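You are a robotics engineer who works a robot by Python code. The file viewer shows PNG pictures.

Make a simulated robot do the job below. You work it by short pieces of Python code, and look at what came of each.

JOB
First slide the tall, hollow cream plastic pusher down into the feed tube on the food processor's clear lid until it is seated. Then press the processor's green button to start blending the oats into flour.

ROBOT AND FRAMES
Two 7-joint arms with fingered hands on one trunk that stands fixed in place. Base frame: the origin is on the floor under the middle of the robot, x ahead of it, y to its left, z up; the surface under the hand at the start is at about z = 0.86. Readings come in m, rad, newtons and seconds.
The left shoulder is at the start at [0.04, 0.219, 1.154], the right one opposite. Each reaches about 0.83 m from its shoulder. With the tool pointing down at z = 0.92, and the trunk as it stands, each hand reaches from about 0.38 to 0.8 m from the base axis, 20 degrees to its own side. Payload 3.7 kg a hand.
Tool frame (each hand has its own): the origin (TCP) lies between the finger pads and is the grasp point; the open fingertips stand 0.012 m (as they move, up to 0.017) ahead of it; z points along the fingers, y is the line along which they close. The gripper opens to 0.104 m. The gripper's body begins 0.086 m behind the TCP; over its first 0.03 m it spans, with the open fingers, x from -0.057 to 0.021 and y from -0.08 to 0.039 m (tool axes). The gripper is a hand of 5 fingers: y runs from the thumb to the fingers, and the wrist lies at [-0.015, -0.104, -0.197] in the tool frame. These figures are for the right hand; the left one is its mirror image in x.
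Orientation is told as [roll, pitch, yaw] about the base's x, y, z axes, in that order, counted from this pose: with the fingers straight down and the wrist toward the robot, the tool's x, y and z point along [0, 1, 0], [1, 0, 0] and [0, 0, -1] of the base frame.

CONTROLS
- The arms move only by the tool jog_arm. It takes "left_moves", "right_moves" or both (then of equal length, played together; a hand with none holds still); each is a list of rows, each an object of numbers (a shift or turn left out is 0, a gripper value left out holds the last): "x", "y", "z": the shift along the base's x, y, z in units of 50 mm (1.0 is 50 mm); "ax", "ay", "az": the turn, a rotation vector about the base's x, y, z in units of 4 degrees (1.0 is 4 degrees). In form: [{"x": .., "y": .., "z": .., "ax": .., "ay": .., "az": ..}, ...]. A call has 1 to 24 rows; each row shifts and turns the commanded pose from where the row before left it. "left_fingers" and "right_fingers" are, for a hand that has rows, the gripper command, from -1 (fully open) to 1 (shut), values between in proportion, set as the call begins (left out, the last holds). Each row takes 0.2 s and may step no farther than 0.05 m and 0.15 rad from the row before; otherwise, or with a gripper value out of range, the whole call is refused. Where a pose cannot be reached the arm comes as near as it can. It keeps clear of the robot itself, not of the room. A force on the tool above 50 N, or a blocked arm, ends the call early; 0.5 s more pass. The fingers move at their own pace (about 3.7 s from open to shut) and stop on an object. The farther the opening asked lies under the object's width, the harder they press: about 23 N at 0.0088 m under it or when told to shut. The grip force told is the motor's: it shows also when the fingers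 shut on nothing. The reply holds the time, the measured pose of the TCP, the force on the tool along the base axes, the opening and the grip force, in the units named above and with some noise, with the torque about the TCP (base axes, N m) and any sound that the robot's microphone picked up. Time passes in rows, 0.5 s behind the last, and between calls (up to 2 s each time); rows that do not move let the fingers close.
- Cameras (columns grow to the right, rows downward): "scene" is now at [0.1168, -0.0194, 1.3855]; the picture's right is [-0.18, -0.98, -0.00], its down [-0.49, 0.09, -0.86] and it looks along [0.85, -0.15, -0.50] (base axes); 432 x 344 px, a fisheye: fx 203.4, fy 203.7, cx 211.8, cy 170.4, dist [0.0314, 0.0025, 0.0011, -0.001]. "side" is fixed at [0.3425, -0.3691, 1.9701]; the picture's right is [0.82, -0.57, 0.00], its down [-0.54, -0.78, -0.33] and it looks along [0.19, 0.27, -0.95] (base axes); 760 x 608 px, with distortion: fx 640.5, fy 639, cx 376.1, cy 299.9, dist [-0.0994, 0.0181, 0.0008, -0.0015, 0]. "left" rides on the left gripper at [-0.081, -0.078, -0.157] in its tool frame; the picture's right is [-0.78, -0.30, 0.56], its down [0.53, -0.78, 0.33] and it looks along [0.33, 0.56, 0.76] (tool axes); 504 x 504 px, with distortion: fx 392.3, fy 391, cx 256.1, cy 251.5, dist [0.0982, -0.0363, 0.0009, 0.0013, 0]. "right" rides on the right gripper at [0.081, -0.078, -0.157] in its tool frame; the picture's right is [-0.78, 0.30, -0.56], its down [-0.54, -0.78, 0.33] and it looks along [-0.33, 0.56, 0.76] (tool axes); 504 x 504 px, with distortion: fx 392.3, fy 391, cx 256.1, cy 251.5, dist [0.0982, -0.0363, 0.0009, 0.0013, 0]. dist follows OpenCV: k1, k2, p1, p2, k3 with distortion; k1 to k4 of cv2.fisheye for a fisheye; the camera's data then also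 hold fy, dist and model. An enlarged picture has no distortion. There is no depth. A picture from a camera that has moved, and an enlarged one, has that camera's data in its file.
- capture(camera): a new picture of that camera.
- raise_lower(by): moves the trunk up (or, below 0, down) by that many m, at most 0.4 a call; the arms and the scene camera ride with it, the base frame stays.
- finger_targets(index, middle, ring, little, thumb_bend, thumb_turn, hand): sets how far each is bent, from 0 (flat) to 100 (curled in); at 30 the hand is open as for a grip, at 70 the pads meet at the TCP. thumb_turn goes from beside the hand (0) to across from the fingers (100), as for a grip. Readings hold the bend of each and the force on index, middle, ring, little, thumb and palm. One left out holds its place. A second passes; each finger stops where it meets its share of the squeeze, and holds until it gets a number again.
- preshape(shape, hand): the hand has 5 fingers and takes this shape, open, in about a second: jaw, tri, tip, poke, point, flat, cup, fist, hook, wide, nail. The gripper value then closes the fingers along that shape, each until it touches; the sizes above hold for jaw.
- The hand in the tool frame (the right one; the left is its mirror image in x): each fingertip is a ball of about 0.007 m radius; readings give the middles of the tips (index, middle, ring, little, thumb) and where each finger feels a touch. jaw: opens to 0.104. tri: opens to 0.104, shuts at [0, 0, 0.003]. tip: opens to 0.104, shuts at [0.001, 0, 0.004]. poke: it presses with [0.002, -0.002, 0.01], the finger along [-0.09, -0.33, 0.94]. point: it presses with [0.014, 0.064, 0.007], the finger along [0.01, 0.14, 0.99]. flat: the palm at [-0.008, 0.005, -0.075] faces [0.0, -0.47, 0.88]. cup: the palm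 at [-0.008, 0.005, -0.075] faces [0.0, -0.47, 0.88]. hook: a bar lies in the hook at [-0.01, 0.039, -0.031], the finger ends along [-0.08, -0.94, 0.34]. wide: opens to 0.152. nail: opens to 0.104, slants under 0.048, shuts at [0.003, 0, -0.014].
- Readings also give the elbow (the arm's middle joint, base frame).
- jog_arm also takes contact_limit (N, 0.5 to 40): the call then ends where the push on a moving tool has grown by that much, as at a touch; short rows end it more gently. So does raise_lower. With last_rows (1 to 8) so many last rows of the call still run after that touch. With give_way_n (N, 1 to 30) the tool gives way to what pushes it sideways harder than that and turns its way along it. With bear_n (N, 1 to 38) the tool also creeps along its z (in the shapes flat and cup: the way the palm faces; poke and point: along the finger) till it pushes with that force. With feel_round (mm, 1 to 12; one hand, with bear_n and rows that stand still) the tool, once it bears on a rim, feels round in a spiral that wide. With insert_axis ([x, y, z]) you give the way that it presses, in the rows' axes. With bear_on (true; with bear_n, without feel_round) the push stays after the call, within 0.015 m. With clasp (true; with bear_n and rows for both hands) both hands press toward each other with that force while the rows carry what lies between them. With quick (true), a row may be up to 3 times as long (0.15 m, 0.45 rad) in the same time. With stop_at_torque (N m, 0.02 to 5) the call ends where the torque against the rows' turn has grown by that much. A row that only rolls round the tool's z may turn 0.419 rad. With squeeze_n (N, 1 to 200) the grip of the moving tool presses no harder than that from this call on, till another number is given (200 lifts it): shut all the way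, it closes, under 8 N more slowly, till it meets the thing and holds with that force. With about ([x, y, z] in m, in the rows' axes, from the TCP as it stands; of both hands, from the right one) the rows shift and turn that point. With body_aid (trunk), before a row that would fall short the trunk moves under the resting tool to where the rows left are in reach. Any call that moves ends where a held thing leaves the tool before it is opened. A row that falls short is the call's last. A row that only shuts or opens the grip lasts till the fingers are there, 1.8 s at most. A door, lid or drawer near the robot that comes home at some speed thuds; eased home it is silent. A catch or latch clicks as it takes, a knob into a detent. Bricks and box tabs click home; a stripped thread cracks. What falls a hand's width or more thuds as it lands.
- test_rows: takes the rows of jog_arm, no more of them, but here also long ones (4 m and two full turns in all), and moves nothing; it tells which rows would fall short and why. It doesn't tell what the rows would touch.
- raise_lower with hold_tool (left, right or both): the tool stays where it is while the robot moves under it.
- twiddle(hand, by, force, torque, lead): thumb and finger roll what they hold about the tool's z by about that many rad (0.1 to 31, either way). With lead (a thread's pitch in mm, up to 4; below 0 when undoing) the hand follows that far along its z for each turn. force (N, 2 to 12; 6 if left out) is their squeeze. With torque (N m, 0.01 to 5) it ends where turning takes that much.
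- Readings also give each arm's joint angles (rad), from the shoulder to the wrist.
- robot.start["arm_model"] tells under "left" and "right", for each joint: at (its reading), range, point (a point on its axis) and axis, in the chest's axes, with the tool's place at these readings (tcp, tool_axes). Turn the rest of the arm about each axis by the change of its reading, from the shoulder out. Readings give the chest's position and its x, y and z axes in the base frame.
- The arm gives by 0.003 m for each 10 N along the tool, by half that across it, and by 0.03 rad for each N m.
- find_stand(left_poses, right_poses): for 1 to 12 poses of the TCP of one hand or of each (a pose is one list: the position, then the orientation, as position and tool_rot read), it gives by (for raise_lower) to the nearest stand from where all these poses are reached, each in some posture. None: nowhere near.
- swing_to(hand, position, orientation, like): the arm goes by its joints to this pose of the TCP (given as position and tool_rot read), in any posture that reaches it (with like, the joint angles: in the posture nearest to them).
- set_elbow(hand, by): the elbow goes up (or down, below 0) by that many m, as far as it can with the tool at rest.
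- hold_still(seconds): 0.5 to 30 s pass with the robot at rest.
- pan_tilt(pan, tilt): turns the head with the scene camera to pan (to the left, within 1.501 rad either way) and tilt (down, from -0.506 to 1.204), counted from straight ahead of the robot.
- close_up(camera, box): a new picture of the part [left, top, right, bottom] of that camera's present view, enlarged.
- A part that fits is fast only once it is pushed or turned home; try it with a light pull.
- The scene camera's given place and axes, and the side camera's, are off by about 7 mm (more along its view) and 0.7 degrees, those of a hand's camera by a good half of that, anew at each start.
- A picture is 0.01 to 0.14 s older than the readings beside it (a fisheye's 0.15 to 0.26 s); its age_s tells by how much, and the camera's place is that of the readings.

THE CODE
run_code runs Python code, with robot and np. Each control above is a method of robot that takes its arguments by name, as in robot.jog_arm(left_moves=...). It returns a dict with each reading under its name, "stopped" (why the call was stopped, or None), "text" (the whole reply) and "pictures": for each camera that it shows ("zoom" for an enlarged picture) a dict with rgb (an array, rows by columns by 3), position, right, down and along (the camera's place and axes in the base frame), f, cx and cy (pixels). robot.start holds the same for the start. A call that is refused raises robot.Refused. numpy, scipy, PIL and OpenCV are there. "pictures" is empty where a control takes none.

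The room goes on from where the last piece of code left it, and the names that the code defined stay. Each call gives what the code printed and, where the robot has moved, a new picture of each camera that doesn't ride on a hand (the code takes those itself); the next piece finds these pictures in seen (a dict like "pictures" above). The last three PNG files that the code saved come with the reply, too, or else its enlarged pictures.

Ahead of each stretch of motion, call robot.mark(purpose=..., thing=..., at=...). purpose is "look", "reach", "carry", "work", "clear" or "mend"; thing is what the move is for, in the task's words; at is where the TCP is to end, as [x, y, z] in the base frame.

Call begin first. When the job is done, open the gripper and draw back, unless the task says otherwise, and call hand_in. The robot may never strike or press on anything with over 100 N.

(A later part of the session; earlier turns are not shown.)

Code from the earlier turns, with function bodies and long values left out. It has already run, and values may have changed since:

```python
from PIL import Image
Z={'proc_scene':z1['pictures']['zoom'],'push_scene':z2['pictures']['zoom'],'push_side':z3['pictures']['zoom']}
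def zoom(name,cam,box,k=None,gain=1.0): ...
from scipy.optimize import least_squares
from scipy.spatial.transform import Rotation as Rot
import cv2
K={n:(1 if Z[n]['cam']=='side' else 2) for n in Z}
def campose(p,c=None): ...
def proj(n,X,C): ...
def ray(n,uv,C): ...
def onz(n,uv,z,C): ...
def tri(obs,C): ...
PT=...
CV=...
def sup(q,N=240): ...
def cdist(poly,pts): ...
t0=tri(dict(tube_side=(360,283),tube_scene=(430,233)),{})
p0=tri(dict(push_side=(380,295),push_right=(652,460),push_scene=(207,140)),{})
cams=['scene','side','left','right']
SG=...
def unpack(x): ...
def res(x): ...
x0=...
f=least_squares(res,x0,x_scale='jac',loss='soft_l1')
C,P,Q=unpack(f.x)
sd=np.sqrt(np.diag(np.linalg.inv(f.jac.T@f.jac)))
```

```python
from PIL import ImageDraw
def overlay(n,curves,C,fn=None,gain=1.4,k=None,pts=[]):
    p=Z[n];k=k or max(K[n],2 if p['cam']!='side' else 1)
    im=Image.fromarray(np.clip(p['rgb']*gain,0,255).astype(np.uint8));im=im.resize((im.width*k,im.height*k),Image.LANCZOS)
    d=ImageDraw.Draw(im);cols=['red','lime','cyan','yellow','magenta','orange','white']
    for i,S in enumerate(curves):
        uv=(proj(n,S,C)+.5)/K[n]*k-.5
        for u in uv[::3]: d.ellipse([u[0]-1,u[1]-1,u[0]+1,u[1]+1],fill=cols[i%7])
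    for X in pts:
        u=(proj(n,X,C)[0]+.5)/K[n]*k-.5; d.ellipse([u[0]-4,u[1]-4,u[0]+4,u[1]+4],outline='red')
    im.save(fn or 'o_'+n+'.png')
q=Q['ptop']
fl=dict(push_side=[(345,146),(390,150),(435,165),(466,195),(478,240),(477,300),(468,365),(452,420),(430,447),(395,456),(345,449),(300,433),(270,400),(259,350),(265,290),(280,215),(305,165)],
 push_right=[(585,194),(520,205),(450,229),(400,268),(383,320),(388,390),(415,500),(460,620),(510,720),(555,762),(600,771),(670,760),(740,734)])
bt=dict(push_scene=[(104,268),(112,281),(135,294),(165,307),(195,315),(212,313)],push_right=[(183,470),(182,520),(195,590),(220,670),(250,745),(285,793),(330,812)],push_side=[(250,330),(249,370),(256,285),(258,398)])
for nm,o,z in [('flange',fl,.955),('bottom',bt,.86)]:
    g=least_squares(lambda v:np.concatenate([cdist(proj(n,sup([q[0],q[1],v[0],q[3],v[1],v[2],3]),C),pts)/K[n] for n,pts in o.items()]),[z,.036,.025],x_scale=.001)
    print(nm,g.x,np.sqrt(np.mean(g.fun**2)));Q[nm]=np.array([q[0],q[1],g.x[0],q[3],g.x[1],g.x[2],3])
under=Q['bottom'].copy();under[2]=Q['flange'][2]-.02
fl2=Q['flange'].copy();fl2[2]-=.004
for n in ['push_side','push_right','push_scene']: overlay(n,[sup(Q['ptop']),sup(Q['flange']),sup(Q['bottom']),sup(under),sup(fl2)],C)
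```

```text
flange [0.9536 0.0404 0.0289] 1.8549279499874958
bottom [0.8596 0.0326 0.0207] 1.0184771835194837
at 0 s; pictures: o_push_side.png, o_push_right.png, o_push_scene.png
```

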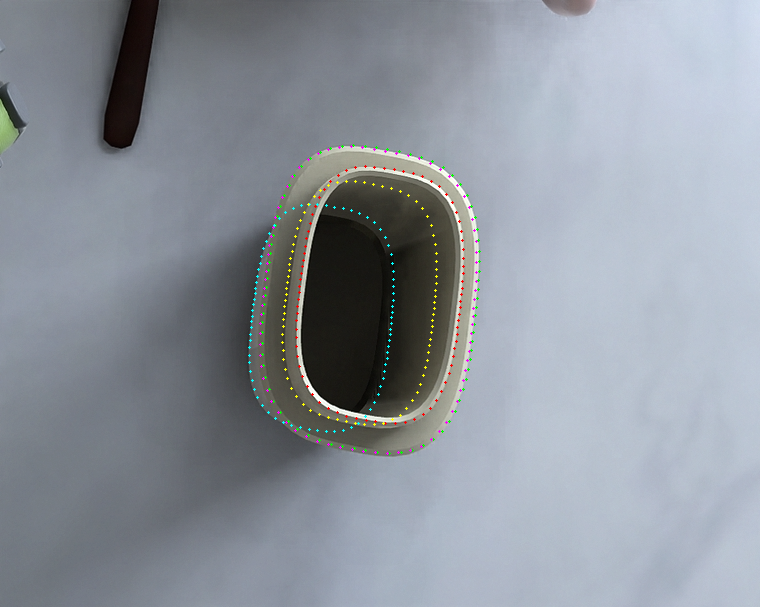

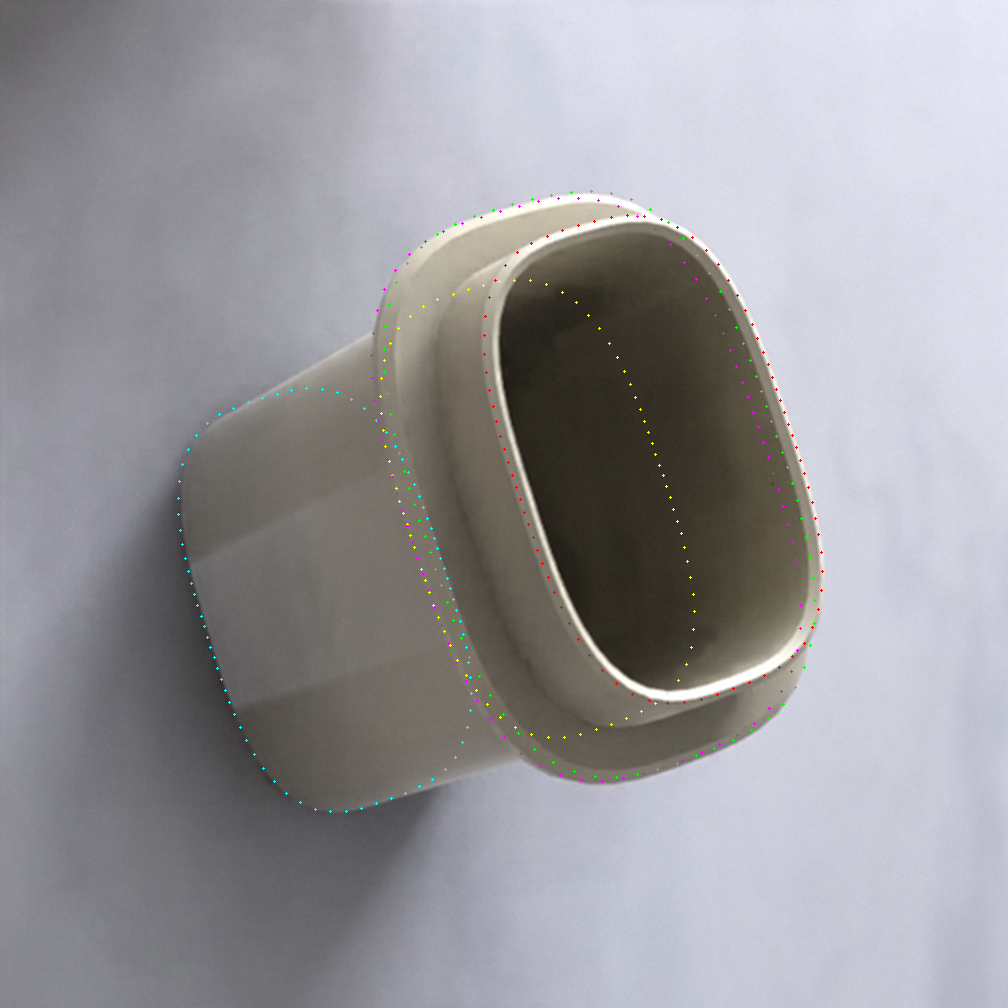

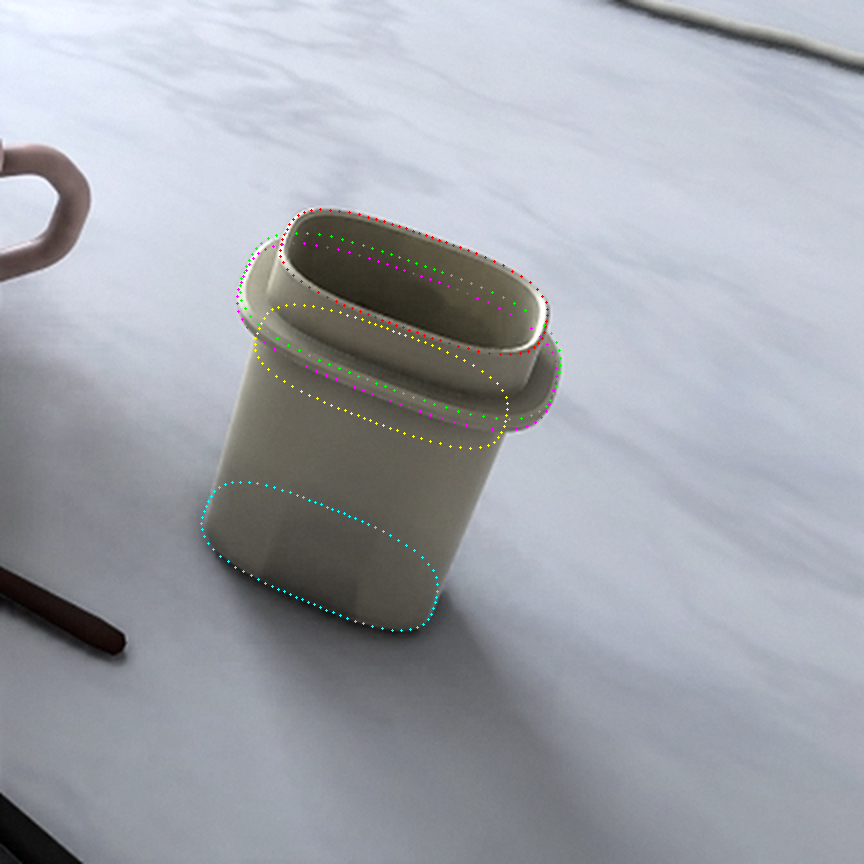

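```python
R0=np.array([[0,1,0],[1,0,0],[0,0,-1.]]).T
def RM(rpy): return Rot.from_euler('xyz',rpy).as_matrix()@R0
def RPY(R): return Rot.from_matrix(R@R0.T).as_euler('xyz')
AM=robot.start['arm_model']['right']
def fk(qj,chest=np.array([-0.0005,-0.0017,1.153])):
    R=np.eye(3);t=np.zeros(3);pts=[]
    for i in range(7):
        p=np.array(AM['point'][i]);a=np.array(AM['axis'][i]);a=a/np.linalg.norm(a)
        pts.append(R@p+t+chest)
        Ri=Rot.from_rotvec(a*(qj[i]-AM['at'][i])).as_matrix()
        t=t+R@(p-Ri@p);R=R@Ri
    return R@np.array(AM['tcp'])+t+chest,R@np.array(AM['tool_axes']).T,np.array(pts)
for e in [0.035,.1,.2,.3,.4,.5,.6,.8]:
    qj=np.array(AM['at']);qj[3]=e;_,_,pts=fk(qj);print(e,np.linalg.norm(pts[5]-pts[1]))
for z in [1.257,1.30,1.33,1.36]:
    for th in [0,3,6,9,12,15]:
        r=robot.find_stand(right_poses=[[0.6926,-0.137,z,0,-np.radians(th),0]])
        print(z,th,r.get('by'),end=' | ')
    print()
print(r['text'])
print('handle top',tri(dict(btn_side=(341,186),btn_right=(618,105),btn_left=(305,190),lid_scene=(540,508)),C))
print('handle bottom',tri(dict(btn_right=(490,400),btn_left=(448,443),btn_scene=(460,118)),C))
```

```text
0.035 0.6106530566653922
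0.1 0.611283964142903
0.2 0.6109959180174804
0.3 0.6091831428544366
0.4 0.6058501915545913
0.5 0.6010054357272522
0.6 0.5946610459237642
0.8 0.5775408607140091
1.257 0 None | 1.257 3 None | 1.257 6 None | 1.257 9 None | 1.257 12 None | 1.257 15 0.0 | 
1.3 0 None | 1.3 3 None | 1.3 6 None | 1.3 9 None | 1.3 12 None | 1.3 15 None | 
1.33 0 None | 1.33 3 None | 1.33 6 None | 1.33 9 None | 1.33 12 None | 1.33 15 None | 
1.36 0 None | 1.36 3 None | 1.36 6 None | 1.36 9 None | 1.36 12 None | 1.36 15 None | 
by: None
handle top [ 0.58   -0.1393  1.1188]
handle bottom [ 0.5778 -0.139   1.0299]
at 0 s; pictures: scene, side
```

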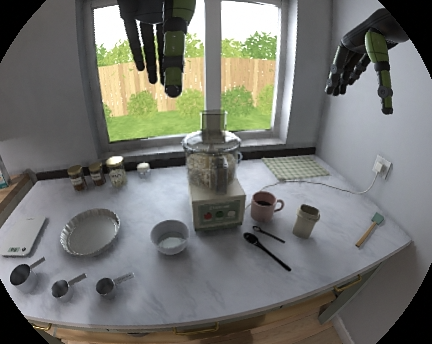

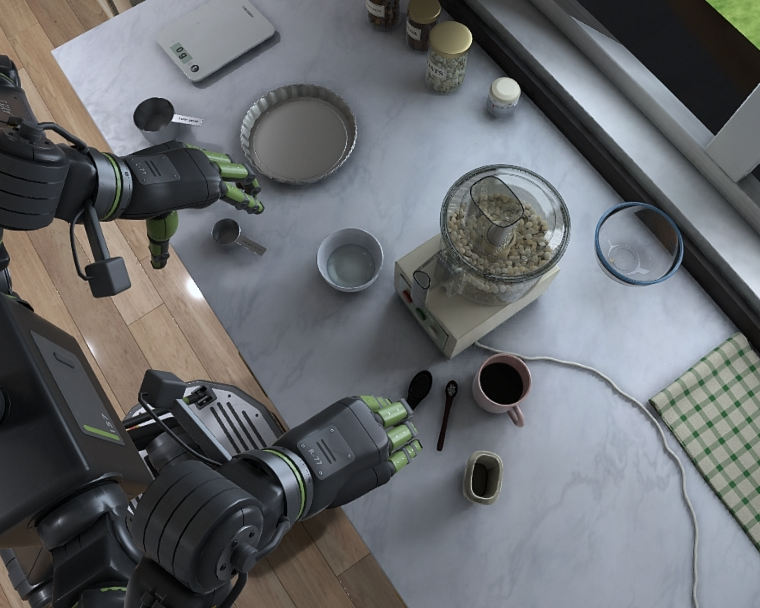

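```python
def row(dp,rv=(0,0,0)):
    rv=np.degrees(rv)/4
    return dict(x=float(dp[0]/.05),y=float(dp[1]/.05),z=float(dp[2]/.05),ax=float(rv[0]),ay=float(rv[1]),az=float(rv[2]))
def between(p0,Ra,p1,Rb): return row(np.array(p1)-p0,Rot.from_matrix(Rb@Ra.T).as_rotvec())
pc=np.array(robot.start['right_position']);Rc=RM(robot.start['right_tool_rot'])
W=np.array([-0.015,-0.104,-0.197])
for z,th in [(1.257,0),(1.257,6),(1.257,9),(1.257,12),(1.177,0),(1.22,0),(1.28,3),(1.28,6),(1.28,9),(1.28,12),(1.36,9),(1.36,15)]:
    R=RM([0,-np.radians(th),0]);p=np.array([.6926,-.137,z])
    r=robot.test_rows(right_moves=[between(pc,Rc,p,R)])
    print(z,th,'D',round(np.linalg.norm(p+R@W-[.039,-.219,1.154]),3),r['text'])
for th in [18,21,24,27,30,35]:
    print(th,robot.find_stand(right_poses=[[0.6926,-0.137,1.36,0,-np.radians(th),0]])['by'])
```

```text
1.257 0 D 0.63 right hand would fall short: row 1 (row 1: joint 2 at its end (1 is at the shoulder); short by 0.17 m and 0.0 rad; the last pose is in reach with the trunk moved by 0.05 m; with body_aid the robot looks for a place from which the rows are in reach)
right fingertips at the last pose, as now bent (base frame): [[0.751, -0.13, 1.255], [0.752, -0.147, 1.254], [0.752, -0.164, 1.258], [0.75, -0.179, 1.277], [0.634, -0.136, 1.256]]
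1.257 6 D 0.607 right hand would fall short: row 1 (row 1: joint 2 at its end (1 is at the shoulder); short by 0.152 m and 0.035 rad; another posture of the arm reaches the last pose; with body_aid the robot looks for a place from which the rows are in reach)
right fingertips at the last pose, as now bent (base frame): [[0.751, -0.13, 1.261], [0.752, -0.147, 1.26], [0.752, -0.164, 1.264], [0.748, -0.179, 1.283], [0.634, -0.136, 1.25]]
1.257 9 D 0.595 right hand would fall short: row 1 (row 1: joint 2 at its end (1 is at the shoulder); short by 0.142 m and 0.052 rad; another posture of the arm reaches the last pose; with body_aid the robot looks for a place from which the rows are in reach)
right fingertips at the last pose, as now bent (base frame): [[0.751, -0.13, 1.264], [0.752, -0.147, 1.263], [0.751, -0.164, 1.267], [0.746, -0.179, 1.286], [0.635, -0.136, 1.247]]
1.257 12 D 0.584 right hand would fall short: row 1 (row 1: joint 2 at its end (1 is at the shoulder); short by 0.132 m and 0.07 rad; another posture of the arm reaches the last pose; with body_aid the robot looks for a place from which the rows are in reach)
right fingertips at the last pose, as now bent (base frame): [[0.75, -0.13, 1.267], [0.751, -0.147, 1.267], [0.751, -0.164, 1.27], [0.745, -0.179, 1.289], [0.636, -0.136, 1.244]]
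1.177 0 D 0.596 right hand would fall short: row 1 (row 1: joint 2 at its end (1 is at the shoulder); short by 0.141 m and 0.0 rad; another posture of the arm reaches the last pose; with body_aid the robot looks for a place from which the rows are in reach)
right fingertips at the last pose, as now bent (base frame): [[0.751, -0.13, 1.175], [0.752, -0.147, 1.174], [0.752, -0.164, 1.178], [0.75, -0.179, 1.197], [0.634, -0.136, 1.176]]
1.22 0 D 0.613 right hand would fall short: row 1 (row 1: joint 2 at its end (1 is at the shoulder); short by 0.157 m and 0.0 rad; another posture of the arm reaches the last pose; with body_aid the robot looks for a place from which the rows are in reach)
right fingertips at the last pose, as now bent (base frame): [[0.751, -0.13, 1.218], [0.752, -0.147, 1.217], [0.752, -0.164, 1.221], [0.75, -0.179, 1.24], [0.634, -0.136, 1.219]]
1.28 3 D 0.629 right hand would fall short: row 1 (row 1: joint 2 at its end (1 is at the shoulder); short by 0.171 m and 0.017 rad; the last pose is in reach with the trunk moved by 0.05 m; with body_aid the robot looks for a place from which the rows are in reach)
right fingertips at the last pose, as now bent (base frame): [[0.751, -0.13, 1.281], [0.752, -0.147, 1.28], [0.752, -0.164, 1.284], [0.749, -0.179, 1.303], [0.634, -0.136, 1.276]]
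1.28 6 D 0.618 right hand would fall short: row 1 (row 1: joint 2 at its end (1 is at the shoulder); short by 0.162 m and 0.035 rad; the last pose is in reach with the trunk moved by 0.05 m; with body_aid the robot looks for a place from which the rows are in reach)
right fingertips at the last pose, as now bent (base frame): [[0.751, -0.13, 1.284], [0.752, -0.147, 1.283], [0.752, -0.164, 1.287], [0.748, -0.179, 1.306], [0.634, -0.136, 1.273]]
1.28 9 D 0.606 right hand would fall short: row 1 (row 1: joint 2 at its end (1 is at the shoulder); short by 0.153 m and 0.052 rad; another posture of the arm reaches the last pose; with body_aid the robot looks for a place from which the rows are in reach)
right fingertips at the last pose, as now bent (base frame): [[0.751, -0.13, 1.287], [0.752, -0.147, 1.286], [0.751, -0.164, 1.29], [0.746, -0.179, 1.309], [0.635, -0.136, 1.27]]
1.28 12 D 0.595 right hand would fall short: row 1 (row 1: joint 2 at its end (1 is at the shoulder); short by 0.143 m and 0.07 rad; another posture of the arm reaches the last pose; with body_aid the robot looks for a place from which the rows are in reach)
right fingertips at the last pose, as now bent (base frame): [[0.75, -0.13, 1.29], [0.751, -0.147, 1.29], [0.751, -0.164, 1.293], [0.745, -0.179, 1.312], [0.636, -0.136, 1.267]]
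1.36 9 D 0.65 right hand would fall short: row 1 (row 1: joint 2 at its end (1 is at the shoulder); short by 0.19 m and 0.07 rad; no clear posture reaches the last pose from here; it does with the tool turned by [0.367, -0.367, 0.052] rad about the base axes; with body_aid the robot looks for a place from which the rows are in reach)
right fingertips at the last pose, as now bent (base frame): [[0.751, -0.13, 1.367], [0.752, -0.147, 1.366], [0.751, -0.164, 1.37], [0.746, -0.179, 1.389], [0.635, -0.136, 1.35]]
1.36 15 D 0.627 right hand would fall short: row 1 (row 1: joint 2 at its end (1 is at the shoulder); short by 0.175 m and 0.122 rad; the last pose is in reach with the trunk moved by 0.05 m; with body_aid the robot looks for a place from which the rows are in reach)
right fingertips at the last pose, as now bent (base frame): [[0.75, -0.13, 1.373], [0.751, -0.147, 1.373], [0.75, -0.164, 1.376], [0.743, -0.179, 1.394], [0.636, -0.136, 1.344]]
18 None
21 None
24 None
27 None
30 0.0
35 0.0
at 0 s; pictures: scene, side
```

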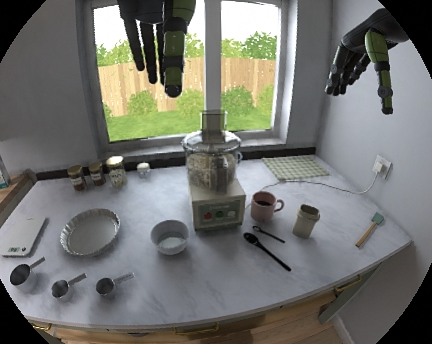

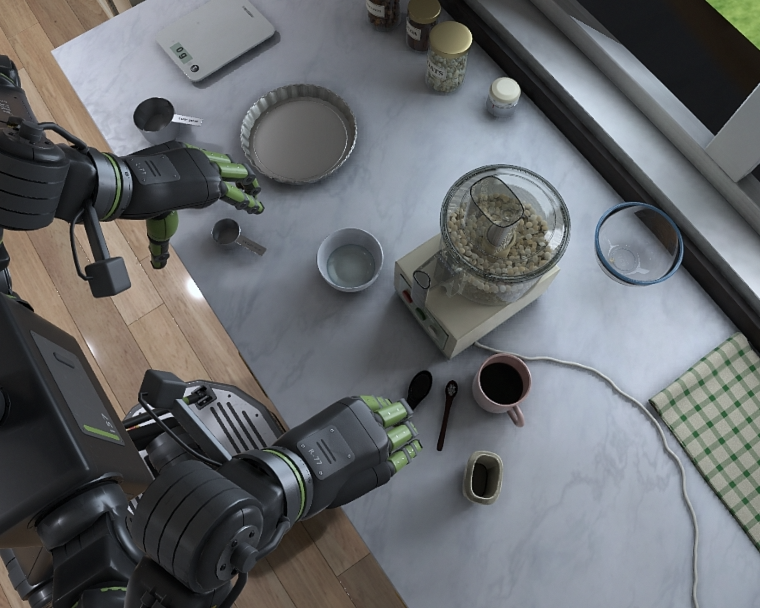

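```python
def test(poses,p=None,R=None,show=True):
    p=pc if p is None else p;R=Rc if R is None else R;rows=[]
    for p1,R1 in poses: rows.append(between(p,R,p1,R1));p,R=np.array(p1),R1
    r=robot.test_rows(right_moves=rows)
    if show: print(r['text'].split('\n')[0])
    return r
d2r=np.radians
Rg=RM([0,-d2r(2),d2r(-44.9)]);pg=np.array([.5125,-.4128,.973])
for th,x,z in [(2,.6926,1.36),(6,.685,1.36),(8,.681,1.36),(10,.677,1.36),(14,.67,1.36),(20,.6926,1.36),(30,.6926,1.36)]:
    R=RM([0,-d2r(th),0]);p=np.array([x,-.137,z-.08])
    print(th,'D',round(np.linalg.norm(p+R@W-[.039,-.219,1.154]),3))
    r=test([(pg+[0,0,.06],Rg),(pg,Rg),(pg+[.03,.04,.2],RM([0,-d2r(8),d2r(-30)])),(np.array([.62,-.25,1.29]),RM([0,-d2r(10),d2r(-10)])),(p,R)])
print(r.keys())
```

```text
2 D 0.633
right hand would fall short: row 4, 5 (row 4: joint 2 at its end (1 is at the shoulder); short by 0.011 m and 0.017 rad; the last pose is in reach with the trunk moved by 0.05 m; with body_aid the robot looks for a place from which the rows are in reach)
6 D 0.611
right hand would fall short: row 4, 5 (row 4: joint 2 at its end (1 is at the shoulder); short by 0.011 m and 0.017 rad; another posture of the arm reaches the last pose; with body_aid the robot looks for a place from which the rows are in reach)
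8 D 0.6
right hand would fall short: row 4, 5 (row 4: joint 2 at its end (1 is at the shoulder); short by 0.011 m and 0.017 rad; another posture of the arm reaches the last pose; with body_aid the robot looks for a place from which the rows are in reach)
10 D 0.589
right hand would fall short: row 4, 5 (row 4: joint 2 at its end (1 is at the shoulder); short by 0.011 m and 0.017 rad; another posture of the arm reaches the last pose; with body_aid the robot looks for a place from which the rows are in reach)
14 D 0.568
right hand would fall short: row 4, 5 (row 4: joint 2 at its end (1 is at the shoulder); short by 0.011 m and 0.017 rad; another posture of the arm reaches the last pose; with body_aid the robot looks for a place from which the rows are in reach)
20 D 0.565
right hand would fall short: row 4, 5 (row 4: joint 2 at its end (1 is at the shoulder); short by 0.011 m and 0.017 rad; another posture of the arm reaches the last pose; with body_aid the robot looks for a place from which the rows are in reach)
30 D 0.53
right hand would fall short: row 4, 5 (row 4: joint 2 at its end (1 is at the shoulder); short by 0.011 m and 0.017 rad; another posture of the arm reaches the last pose; with body_aid the robot looks for a place from which the rows are in reach)
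dict_keys(['stopped', 'text', 'right hand would fall short', 'right fingertips at the last pose, as now bent (base frame)', 'pictures'])
at 0 s; pictures: scene, side
```

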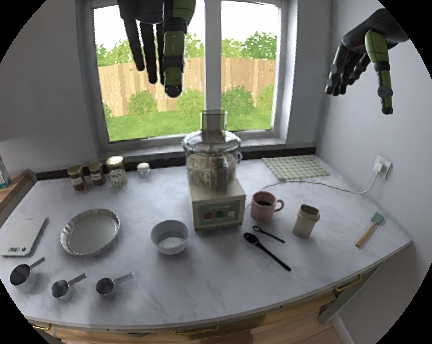

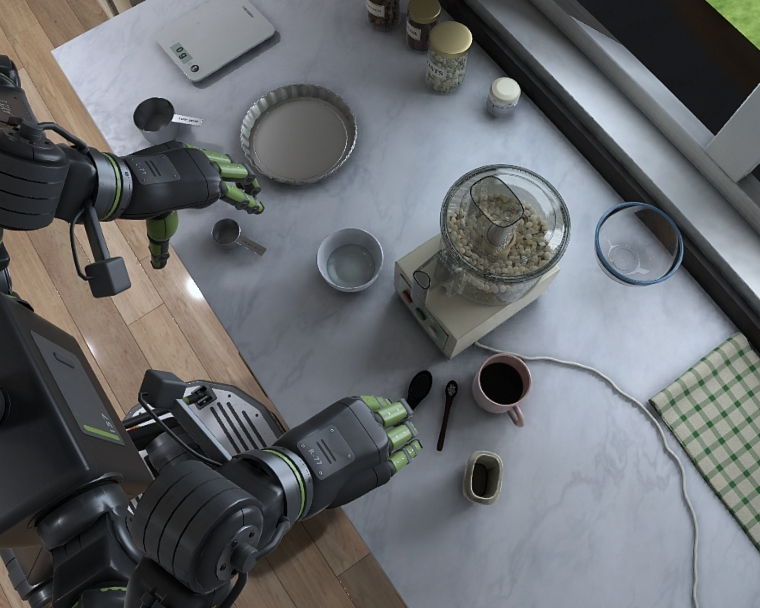

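```python
lo,hi=np.array(AM['range']).T
def ik(p,R,q0,chest=np.array([-0.0005,-0.0017,1.153]),w=.003):
    def r(qj):
        a,B,_=fk(qj,chest);return np.r_[(a-p)*5,Rot.from_matrix(B@R.T).as_rotvec(),w*(qj-q0)]
    g=least_squares(r,np.clip(q0,lo+.03,hi-.03),bounds=(lo+.02,hi-.02));return g.x,np.linalg.norm(g.fun[:6])
up=np.array([-0.0005,-0.0017,1.233])
rng=np.random.default_rng(0)
cases={'pre':(pg+[0,0,.07],Rg,up-[0,0,.08]),'over':(np.array([.681,-.137,1.36]),RM([0,-d2r(8),0]),up),'seat':(np.array([.6926,-.137,1.257]),RM([0,-d2r(2),0]),up),'btn':(np.array([.54,-.153,.9]),RM([0,-d2r(45),0]),up)}
for k,(p,R,ch) in cases.items():
    print(k);out=[]
    for i in range(24):
        qj,e=ik(p,R,rng.uniform(lo,hi),ch)
        if e<.003: out.append(np.r_[qj,fk(qj,ch)[2][3]])
    for o in sorted(out,key=lambda o:(o[5]>0,o[2])): print(np.round(o,2))
```

```text
pre
[ 2.49  0.97 -2.55  1.79  1.31 -1.23  1.52  0.17 -0.47  1.29]
[ 2.49  0.97 -2.55  1.79  1.31 -1.23  1.52  0.17 -0.47  1.29]
[ 1.23  1.07 -0.85  1.79  0.8  -1.83  1.18  0.2  -0.49  1.11]
[ 0.99  0.88 -0.44  1.79  0.54 -1.99  0.97  0.22 -0.46  1.05]
[-0.47  2.48  0.17  1.79  1.54 -0.88  1.58  0.17 -0.41  1.37]
[ 1.21 -0.33  0.82  1.79 -1.03 -1.6  -0.36  0.33 -0.13  1.06]
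[-1.13  2.    1.28  1.79  1.1  -1.52  1.4   0.18 -0.5   1.21]
[ 2.29 -0.38  2.23  1.79 -1.85 -0.53 -0.51  0.27 -0.12  1.34]
[ 2.41 -0.27  2.41  1.79 -2.12 -0.37 -0.35  0.26 -0.15  1.37]
[ 2.2   1.11 -2.11  1.79 -1.98  1.44 -1.7   0.17 -0.5   1.24]
[ 2.06  1.14 -1.93  1.79 -2.03  1.5  -1.73  0.17 -0.5   1.22]
[ 1.81  1.16 -1.6   1.79 -2.11  1.6  -1.78  0.18 -0.5   1.19]
[ 1.31  1.1  -0.96  1.79 -2.3   1.79 -1.92  0.2  -0.49  1.12]
[-0.77  2.1   0.78  1.79 -1.9   1.33 -1.66  0.17 -0.49  1.27]
[ 2.29 -0.38  2.23  1.79  1.29  0.53  2.64  0.27 -0.12  1.34]
[ 2.29 -0.38  2.23  1.79  1.29  0.53  2.64  0.27 -0.12  1.34]
[ 2.32 -0.36  2.28  1.79  1.24  0.49  2.66  0.27 -0.12  1.35]
[ 2.47 -0.2   2.5   1.79  0.77  0.29  2.98  0.25 -0.17  1.39]
over
[ 2.17  0.13 -1.83  0.51  1.73 -1.28  0.39  0.3  -0.24  1.41]
[ 2.14  0.13 -1.69  0.51  1.59 -1.31  0.39  0.31 -0.24  1.4 ]
[ 2.14  0.13 -1.69  0.51  1.59 -1.31  0.39  0.31 -0.24  1.4 ]
[ 2.05  0.13 -1.31  0.51  1.23 -1.41  0.37  0.32 -0.24  1.38]
[ 1.95  0.08 -0.86  0.51  0.8  -1.51  0.31  0.33 -0.23  1.36]
[ 1.87 -0.04 -0.29  0.51  0.24 -1.59  0.18  0.34 -0.2   1.35]
[ 2.15 -0.35  1.74  0.51 -1.69 -1.29 -0.16  0.29 -0.13  1.4 ]
[ 2.16  0.13 -1.77  0.51 -1.47  1.29 -2.75  0.3  -0.24  1.41]
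[ 2.13  0.13 -1.63  0.51 -1.6   1.33 -2.75  0.31 -0.24  1.4 ]
[ 2.11  0.14 -1.56  0.51 -1.67  1.35 -2.75  0.31 -0.24  1.4 ]
[ 2.09 -0.36  1.5   0.52  1.68  1.35  2.98  0.3  -0.13  1.39]
[ 2.15 -0.36  1.74  0.52  1.46  1.29  2.98  0.29 -0.13  1.4 ]
[ 2.16 -0.36  1.75  0.52  1.44  1.28  2.98  0.29 -0.13  1.4 ]
seat
[ 2.13  0.16 -2.15  0.68  1.98 -1.11  0.46  0.31 -0.25  1.39]
[ 1.95  0.21 -1.56  0.68  1.43 -1.31  0.49  0.33 -0.27  1.35]
[ 1.7   0.1  -0.72  0.68  0.65 -1.55  0.34  0.35 -0.24  1.29]
[ 1.65  0.02 -0.43  0.68  0.37 -1.6   0.25  0.35 -0.22  1.28]
[ 1.64 -0.01 -0.33  0.68  0.26 -1.62  0.21  0.35 -0.21  1.27]
[ 1.63 -0.05 -0.21  0.68  0.14 -1.62  0.17  0.35 -0.2   1.27]
[ 1.62 -0.09 -0.07  0.68  0.01 -1.63  0.12  0.35 -0.19  1.27]
[ 1.62 -0.14  0.05  0.68 -0.12 -1.63  0.08  0.35 -0.18  1.27]
[ 1.63 -0.22  0.29  0.68 -0.36 -1.6  -0.01  0.35 -0.16  1.27]
[ 2.22  0.08 -2.53  0.68 -0.75  1.   -2.77  0.3  -0.23  1.41]
[ 2.11  0.18 -2.07  0.68 -1.24  1.13 -2.67  0.31 -0.26  1.39]
[ 2.08  0.19 -1.98  0.68 -1.33  1.16 -2.66  0.32 -0.26  1.38]
[ 1.73 -0.36  0.82  0.69  2.29  1.5   2.98  0.33 -0.12  1.29]
[ 1.75 -0.38  0.92  0.68  2.19  1.47  2.96  0.33 -0.12  1.3 ]
[ 2.2  -0.34  2.42  0.68  0.86  1.02  2.98  0.29 -0.13  1.4 ]
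btn
[ 0.63  0.73 -1.33  1.86 -0.71 -1.1   1.72  0.19 -0.42  1.04]
[ 0.62  0.73 -1.31  1.86 -0.71 -1.1   1.71  0.19 -0.42  1.03]
[ 0.39  0.65 -1.    1.86 -0.76 -0.95  1.53  0.15 -0.4   1.  ]
[ 0.12  0.43 -0.6   1.86 -0.77 -0.71  1.2   0.09 -0.34  0.95]
[ 0.06  0.34 -0.49  1.86 -0.74 -0.64  1.06  0.08 -0.32  0.93]
[-0.06 -0.02 -0.15  1.86 -0.4  -0.4   0.36  0.04 -0.21  0.92]
[-0.06 -0.07 -0.11  1.86 -0.32 -0.39  0.24  0.04 -0.2   0.92]
[-0.07 -0.17 -0.03  1.86 -0.11 -0.36 -0.06  0.04 -0.16  0.92]
[-0.07 -0.25  0.04  1.86  0.07 -0.36 -0.32  0.04 -0.14  0.93]
[-0.06 -0.38  0.15  1.86  0.32 -0.39 -0.69  0.04 -0.1   0.94]
[ 0.74  0.75 -1.47  1.86  2.46  1.16 -1.35  0.21 -0.42  1.05]
[ 0.11  0.41 -0.58  1.86  2.38  0.7  -1.97  0.09 -0.34  0.94]
[ 0.01  0.22 -0.36  1.86  2.47  0.54 -2.27  0.06 -0.28  0.92]
[-0.06 -0.38  0.15  1.86 -2.82  0.39  2.45  0.04 -0.1   0.94]
[-0.06 -0.38  0.15  1.86 -2.82  0.39  2.45  0.04 -0.1   0.94]
at 0 s; pictures: none, as the robot has not moved
```

```python
Rg=RM([0,-d2r(3),d2r(-44.9)])
ppre=pg+[0,0,.07]
like,e=ik(ppre,Rg,np.array([1.5,1.13,-1.2,1.79,.93,-1.7,1.28]));print(like,e)
qs=np.array(robot.start['right_joint angles'])
for t in np.linspace(0,1,11):
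    a,B,pts=fk(qs+(like-qs)*t);print(round(t,1),a,np.degrees(RPY(B)).round(0),'elbow',pts[3],'wrist',pts[5])
sp=robot.start['pictures']['scene']
def fish(uv,z):
    Km=np.array([[sp['f'],0,sp['cx']],[0,sp['fy'],sp['cy']],[0,0,1]])
    n=cv2.fisheye.undistortPoints(np.array([[uv]],float),Km,np.array(sp['dist']))[0,0]
    o,R=campose(sp,C['scene']);d=R@np.r_[n,1];return o+d*(z-o[2])/d[2]
print('counter right',fish((412,243),.86),fish((318,156),.86),'front',fish((216,318),.86),'mug',fish((264,198),.95),'bowl',fish((170,234),.915),'spoon',fish((250,238),.87),fish((290,269),.87))
```

```text
[ 1.4947  1.1419 -1.2105  1.8065  0.9098 -1.7151  1.2911] 4.773929057567001e-07
0.0 [ 0.3493 -0.2914  1.3476] [-0. -0. -0.] elbow [ 0.0408 -0.4405  1.382 ] wrist [ 0.2446 -0.3061  1.5448]
0.1 [ 0.3468 -0.3717  1.3301] [  4.  -1. -13.] elbow [ 0.0165 -0.4677  1.3508] wrist [ 0.2346 -0.3747  1.5237]
0.2 [ 0.3421 -0.4386  1.2968] [  8.   0. -25.] elbow [ 0.0015 -0.491   1.3143] wrist [ 0.2295 -0.4343  1.4901]
0.3 [ 0.3413 -0.488   1.2516] [ 11.   3. -34.] elbow [-0.003  -0.5099  1.2753] wrist [ 0.2331 -0.4807  1.4473]
0.4 [ 0.3479 -0.518   1.2002] [ 13.   7. -40.] elbow [ 0.0033 -0.5239  1.2368] wrist [ 0.247  -0.5105  1.3997]
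0.5 [ 0.3634 -0.5292  1.1491] [ 13.  10. -44.] elbow [ 0.0198 -0.5328  1.2016] wrist [ 0.2711 -0.5219  1.3528]
0.6 [ 0.3867 -0.5238  1.104 ] [ 12.  12. -47.] elbow [ 0.0451 -0.5364  1.1725] wrist [ 0.3028 -0.5144  1.3112]
0.7 [ 0.4158 -0.5056  1.0691] [  9.  12. -48.] elbow [ 0.0773 -0.5346  1.1516] wrist [ 0.3381 -0.4894  1.2783]
0.8 [ 0.4481 -0.4786  1.0468] [  6.   9. -48.] elbow [ 0.1136 -0.5277  1.1405] wrist [ 0.3722 -0.4497  1.2553]
0.9 [ 0.481  -0.4466  1.0381] [  3.   4. -47.] elbow [ 0.1514 -0.516   1.1401] wrist [ 0.4008 -0.3991  1.2416]
1.0 [ 0.5125 -0.4128  1.043 ] [  0.  -3. -45.] elbow [ 0.1878 -0.4998  1.1501] wrist [ 0.4207 -0.3425  1.2346]
counter right [ 0.2886 -0.8624  0.86  ] [ 1.0498 -0.8803  0.86  ] front [ 0.2993 -0.0689  0.86  ] mug [ 0.6279 -0.303   0.95  ] bowl [0.5555 0.0226 0.915 ] spoon [ 0.5316 -0.2276  0.87  ] [ 0.3852 -0.3039  0.87  ]
at 0 s; pictures: none, as the robot has not moved
```

```python
def show(r,keys=('position','tool_rot','contact_force','wrist_torque','finger_gap','gripper_force','bend','finger forces','fingertips','joint angles')):
    global last
    last=r
    print('t',r['time'],'stopped',r['stopped'],'chest',r.get('chest position'),r.get('trunk travel left (down, up)'))
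    for k in keys: print(' ',k,r.get('right_'+k))
    for k in r:
        if k not in robot.start: print('  +',k,r[k])
robot.mark(purpose='reach',thing='cream plastic pusher',at=[float(v) for v in pg])
r=robot.preshape(shape='tri',hand='right')
r=robot.swing_to(hand='right',position=ppre.tolist(),orientation=RPY(Rg).tolist(),like=like.tolist());show(r)
p=robot.capture(camera='right')['pictures']['right'];Image.fromarray(p['rgb']).resize((1008,1008),Image.LANCZOS).save('r1.png')
```

```text
t 4.6 stopped None chest [0.0011, -0.0016, 1.1538] [-0.391, 0.081]
  position [0.5124, -0.4132, 1.0422]
  tool_rot [0.002, -0.053, -0.784]
  contact_force [0.4, -0.2, 0.2]
  wrist_torque [0.01, 0.0, 0.01]
  finger_gap 0.102
  gripper_force 0.1
  bend [31.0, 30.0, 95.0, 96.0, 30.0, 97.0]
  finger forces [0.1, 0.0, 0.1, 0.1, 0.1, 0.0]
  fingertips [[0.0085, 0.0582, 0.0022], [-0.0086, 0.0593, 0.0041], [-0.0255, -0.0075, -0.0552], [-0.0363, -0.0087, -0.0622], [-0.0007, -0.0602, 0.0023]]
  joint angles [1.45, 1.134, -1.147, 1.815, 0.888, -1.742, 1.281]
at 5 s; pictures: scene, side, r1.png
```

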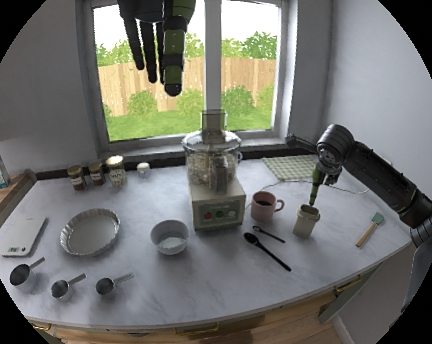

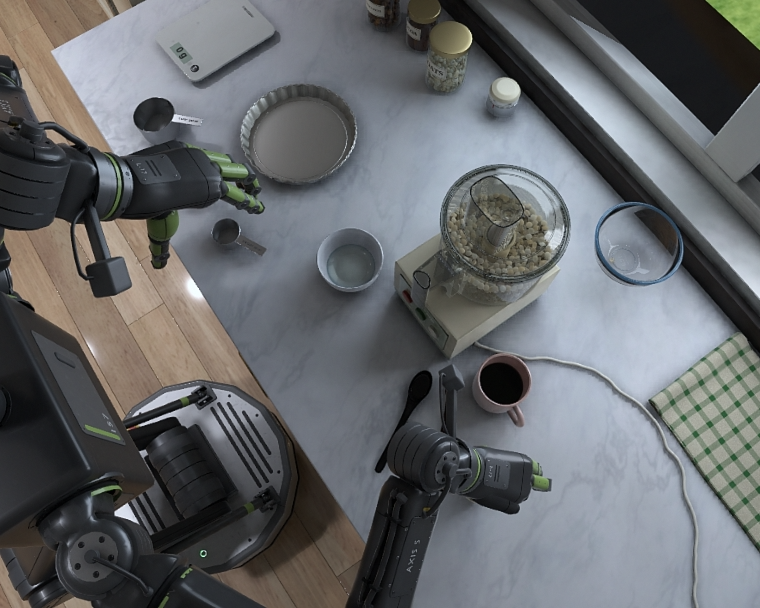

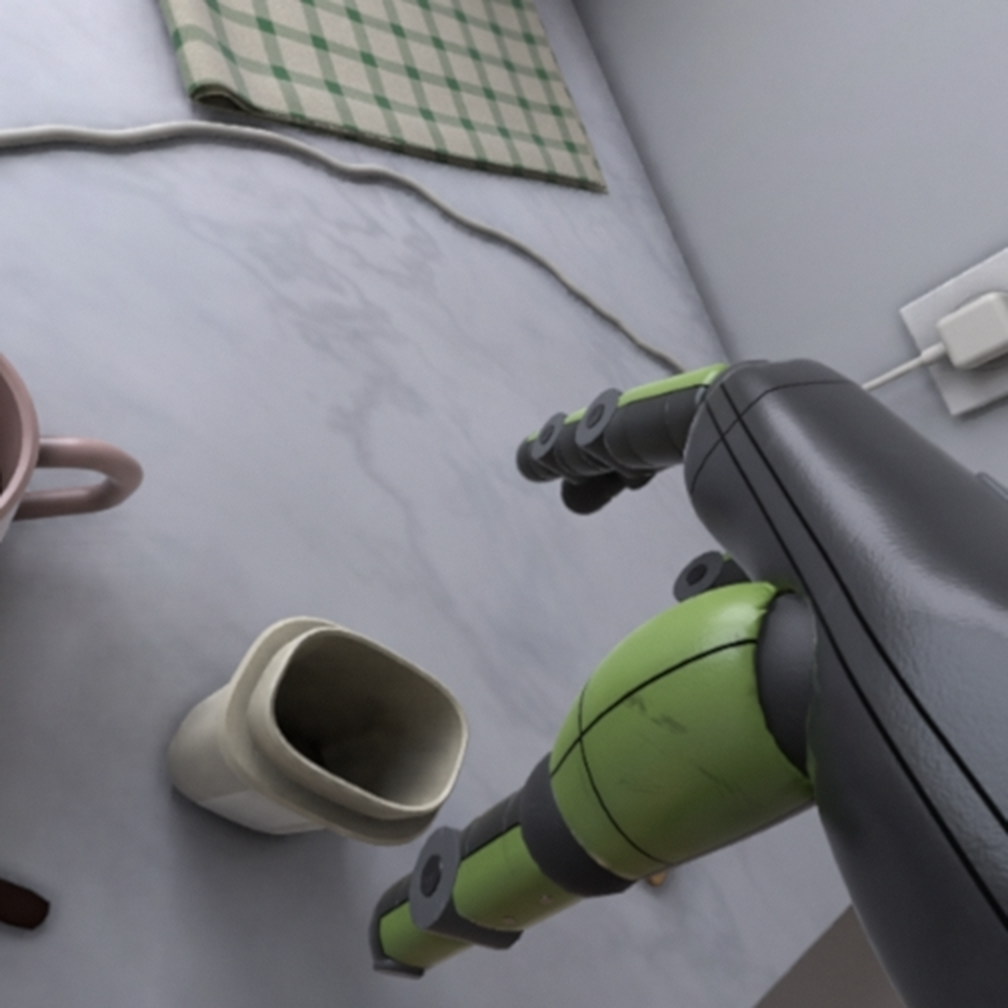

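```python
def zoom2(name,cam,box,gain=1.3):
    p=zoom(name,cam,box,gain=gain);K[name]=1 if cam=='side' else 2;return p
zoom2('push_r1','right',[70,275,250,455])
overlay('push_r1',[sup(Q['ptop']),sup(Q['flange']),sup(Q['bottom']),sup(fl2)],C,gain=1.2)
zoom2('hand_s1','scene',[280,165,350,240])
Rn=RM(last['right_tool_rot']);pn=np.array(last['right_position'])
tips=pn+np.array(last['right_fingertips'])@Rn.T
overlay('hand_s1',[sup(Q['ptop'])],C,pts=tips[[0,1,4]],fn='hand_s1.png')
print(Z['hand_s1']['position'],Z['push_r1']['position'])
```

```text
push_r1 1119.2 521.3 -65.4 (504, 504, 3) shown x 2
hand_s1 901.1 -313.4 42.3 (432, 432, 3) shown x 2
[ 0.118  -0.02    1.3849] [ 0.5117 -0.2946  1.1954]
at 5 s; pictures: push_r1.png, o_push_r1.png, hand_s1.png
```

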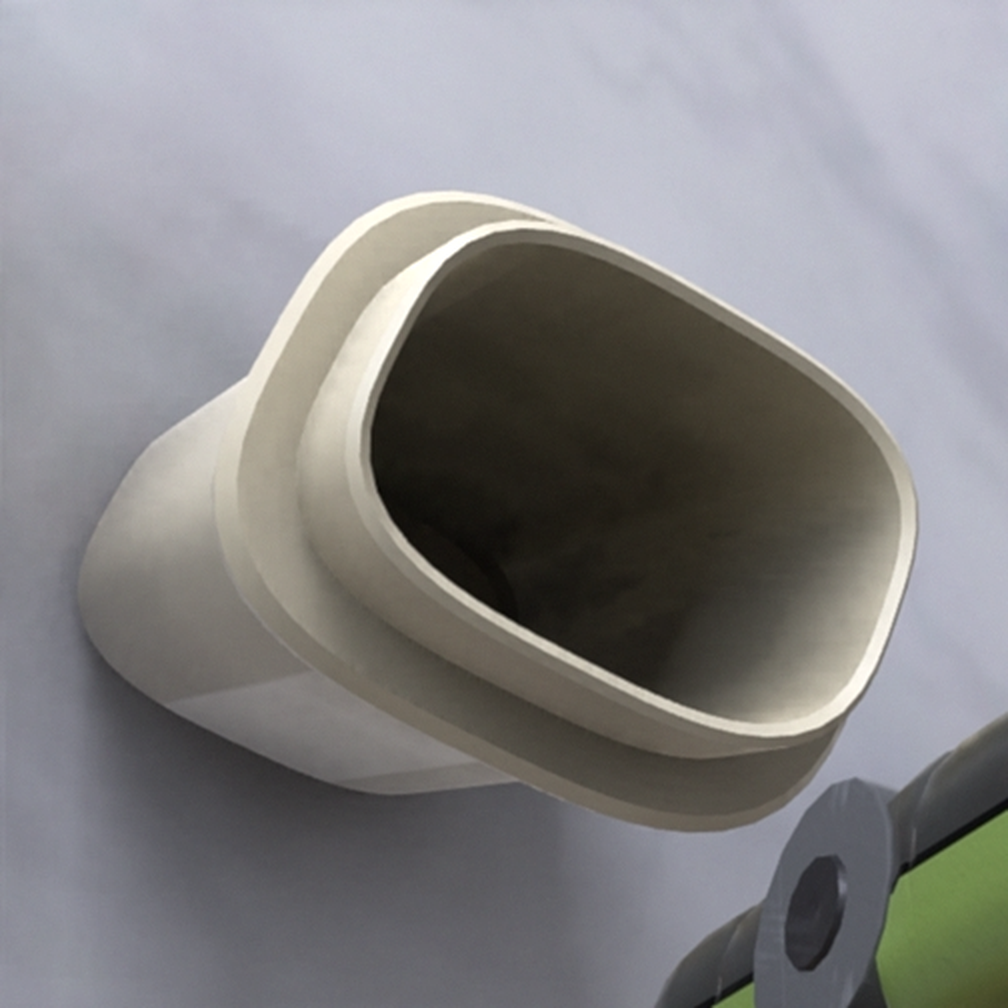

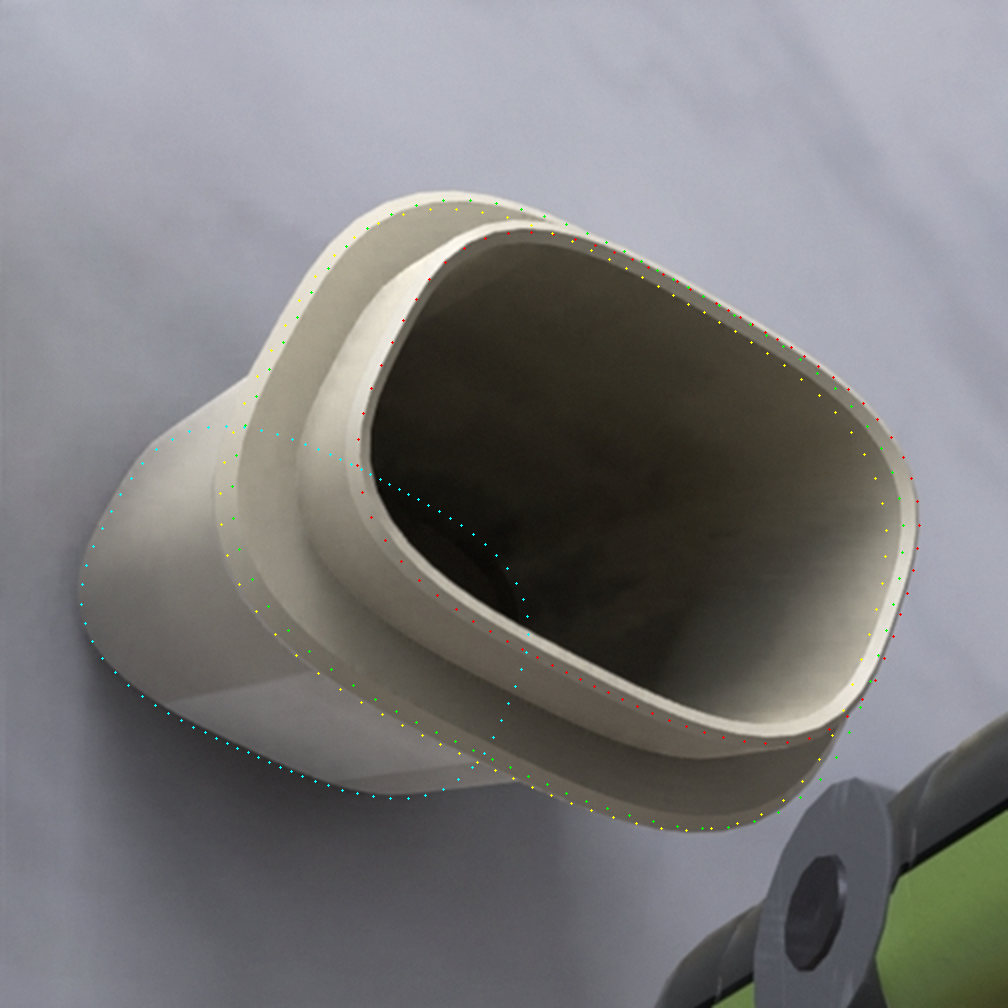

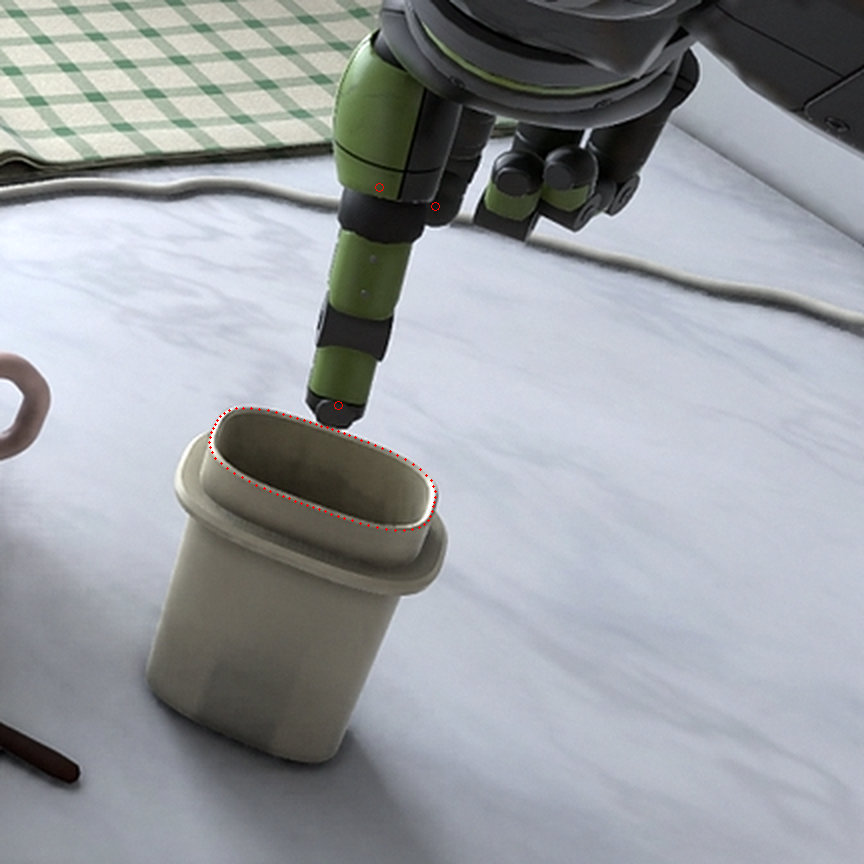

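```python
CV['ptop']['push_r1']=[(520,221),(465,236),(420,277),(378,352),(355,430),(359,492),(395,554),(457,607),(558,666),(658,716),(740,740),(802,737),(851,706),(887,641),(912,560),(917,500),(897,438),(842,380),(742,317),(642,258),(572,228)]
f=least_squares(res,f.x,x_scale='jac',loss='soft_l1');C,P,Qn=unpack(f.x);Q.update(Qn)
print(np.sqrt(np.mean(f.fun**2)))
for c in C: print(c,C[c][:3],np.degrees(C[c][3:]))
for k in Qn: print(k,Q[k],np.degrees(Q[k][3]))
print(P['green'],P['bBL'])
sd=np.sqrt(np.diag(np.linalg.inv(f.jac.T@f.jac)));print(sd[-14:])
q=Q['ptop']
junc=[(383,285),(335,355),(303,430),(303,510),(335,580),(400,632),(480,678),(570,722),(650,750),(700,758)]
g=least_squares(lambda v:cdist(proj('push_r1',sup([q[0],q[1],v[0],q[3],q[4]+.0003,q[5]+.0003,3]),C),junc),[.955],x_scale=.001);print('junction',g.x,g.fun)
fl['push_r1']=[(450,190),(390,202),(335,238),(290,305),(250,370),(224,470),(235,560),(300,640),(400,707),(520,770),(620,810),(700,823),(770,805)]
bt['push_r1']=[(100,520),(80,580),(88,630),(120,675),(180,715),(260,755),(340,788),(390,795)]
for nm,o,z in [('flange',fl,.955),('bottom',bt,.86)]:
    g=least_squares(lambda v:np.concatenate([cdist(proj(n,sup([q[0],q[1],v[0],q[3],v[1],v[2],3]),C),pts)/K[n] for n,pts in o.items()]),[z,.036,.025],x_scale=.001)
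    print(nm,g.x,np.sqrt(np.mean(g.fun**2)));Q[nm]=np.array([q[0],q[1],g.x[0],q[3],g.x[1],g.x[2],3])
for th,x,z in [(6,.685,1.36),(8,.681,1.36),(10,.677,1.36)]:
    R=RM([0,-d2r(th),0]);p=np.array([x,-.139,z-.08])
    print(th,'D',round(np.linalg.norm(p+R@W-[.039,-.219,1.154]),3))
    r=test([(pg,Rg),(pg+[.03,.04,.2],RM([0,-d2r(8),d2r(-30)])),(np.array([.62,-.25,1.29]),RM([0,-d2r(10),d2r(-10)])),(p,R),(np.array([.6926,-.139,1.30-.08]),RM([0,-d2r(3),0])),(np.array([.6926,-.139,1.25-.08]),RM([0,-d2r(3),0]))],pn,Rn)
```

```text
0.561231933816498
scene [0.0088 0.0003 0.0154] [0.0103 0.0619 0.2429]
side [-0.0003  0.0016 -0.0003] [ 0.2117 -0.042   0.154 ]
left [-0.0002  0.0001 -0.0007] [-0.2197 -0.0446  0.0154]
right [ 0.0001 -0.002   0.0004] [-0.0378  0.3692 -0.3739]
tube [ 0.6924 -0.1398  1.2359  1.5717  0.037   0.0252  3.0684] 90.05324320946158
ptop [ 0.5124 -0.414   0.9718  0.7816  0.0331  0.0217  3.0393] 44.78336345422838
[ 0.5922 -0.14    0.9389] [ 0.6004 -0.0575  0.8668]
[0.0019 0.0017 0.0024 0.0084 0.0002 0.0002 0.073  0.0012 0.0012 0.0024 0.0065 0.0002 0.0001 0.0602]
junction [0.9557] [ 2.125   1.3097 -0.6328 -3.9146  2.3557 -0.1929  0.2386  0.5224  0.1718  2.3453]
flange [0.9561 0.0404 0.0286] 1.8182738595666035
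bottom [0.8624 0.032  0.0202] 1.0318315758025178
6 D 0.611
every row is in reach
8 D 0.6
every row is in reach
10 D 0.589
every row is in reach
at 5 s; pictures: scene, side
```

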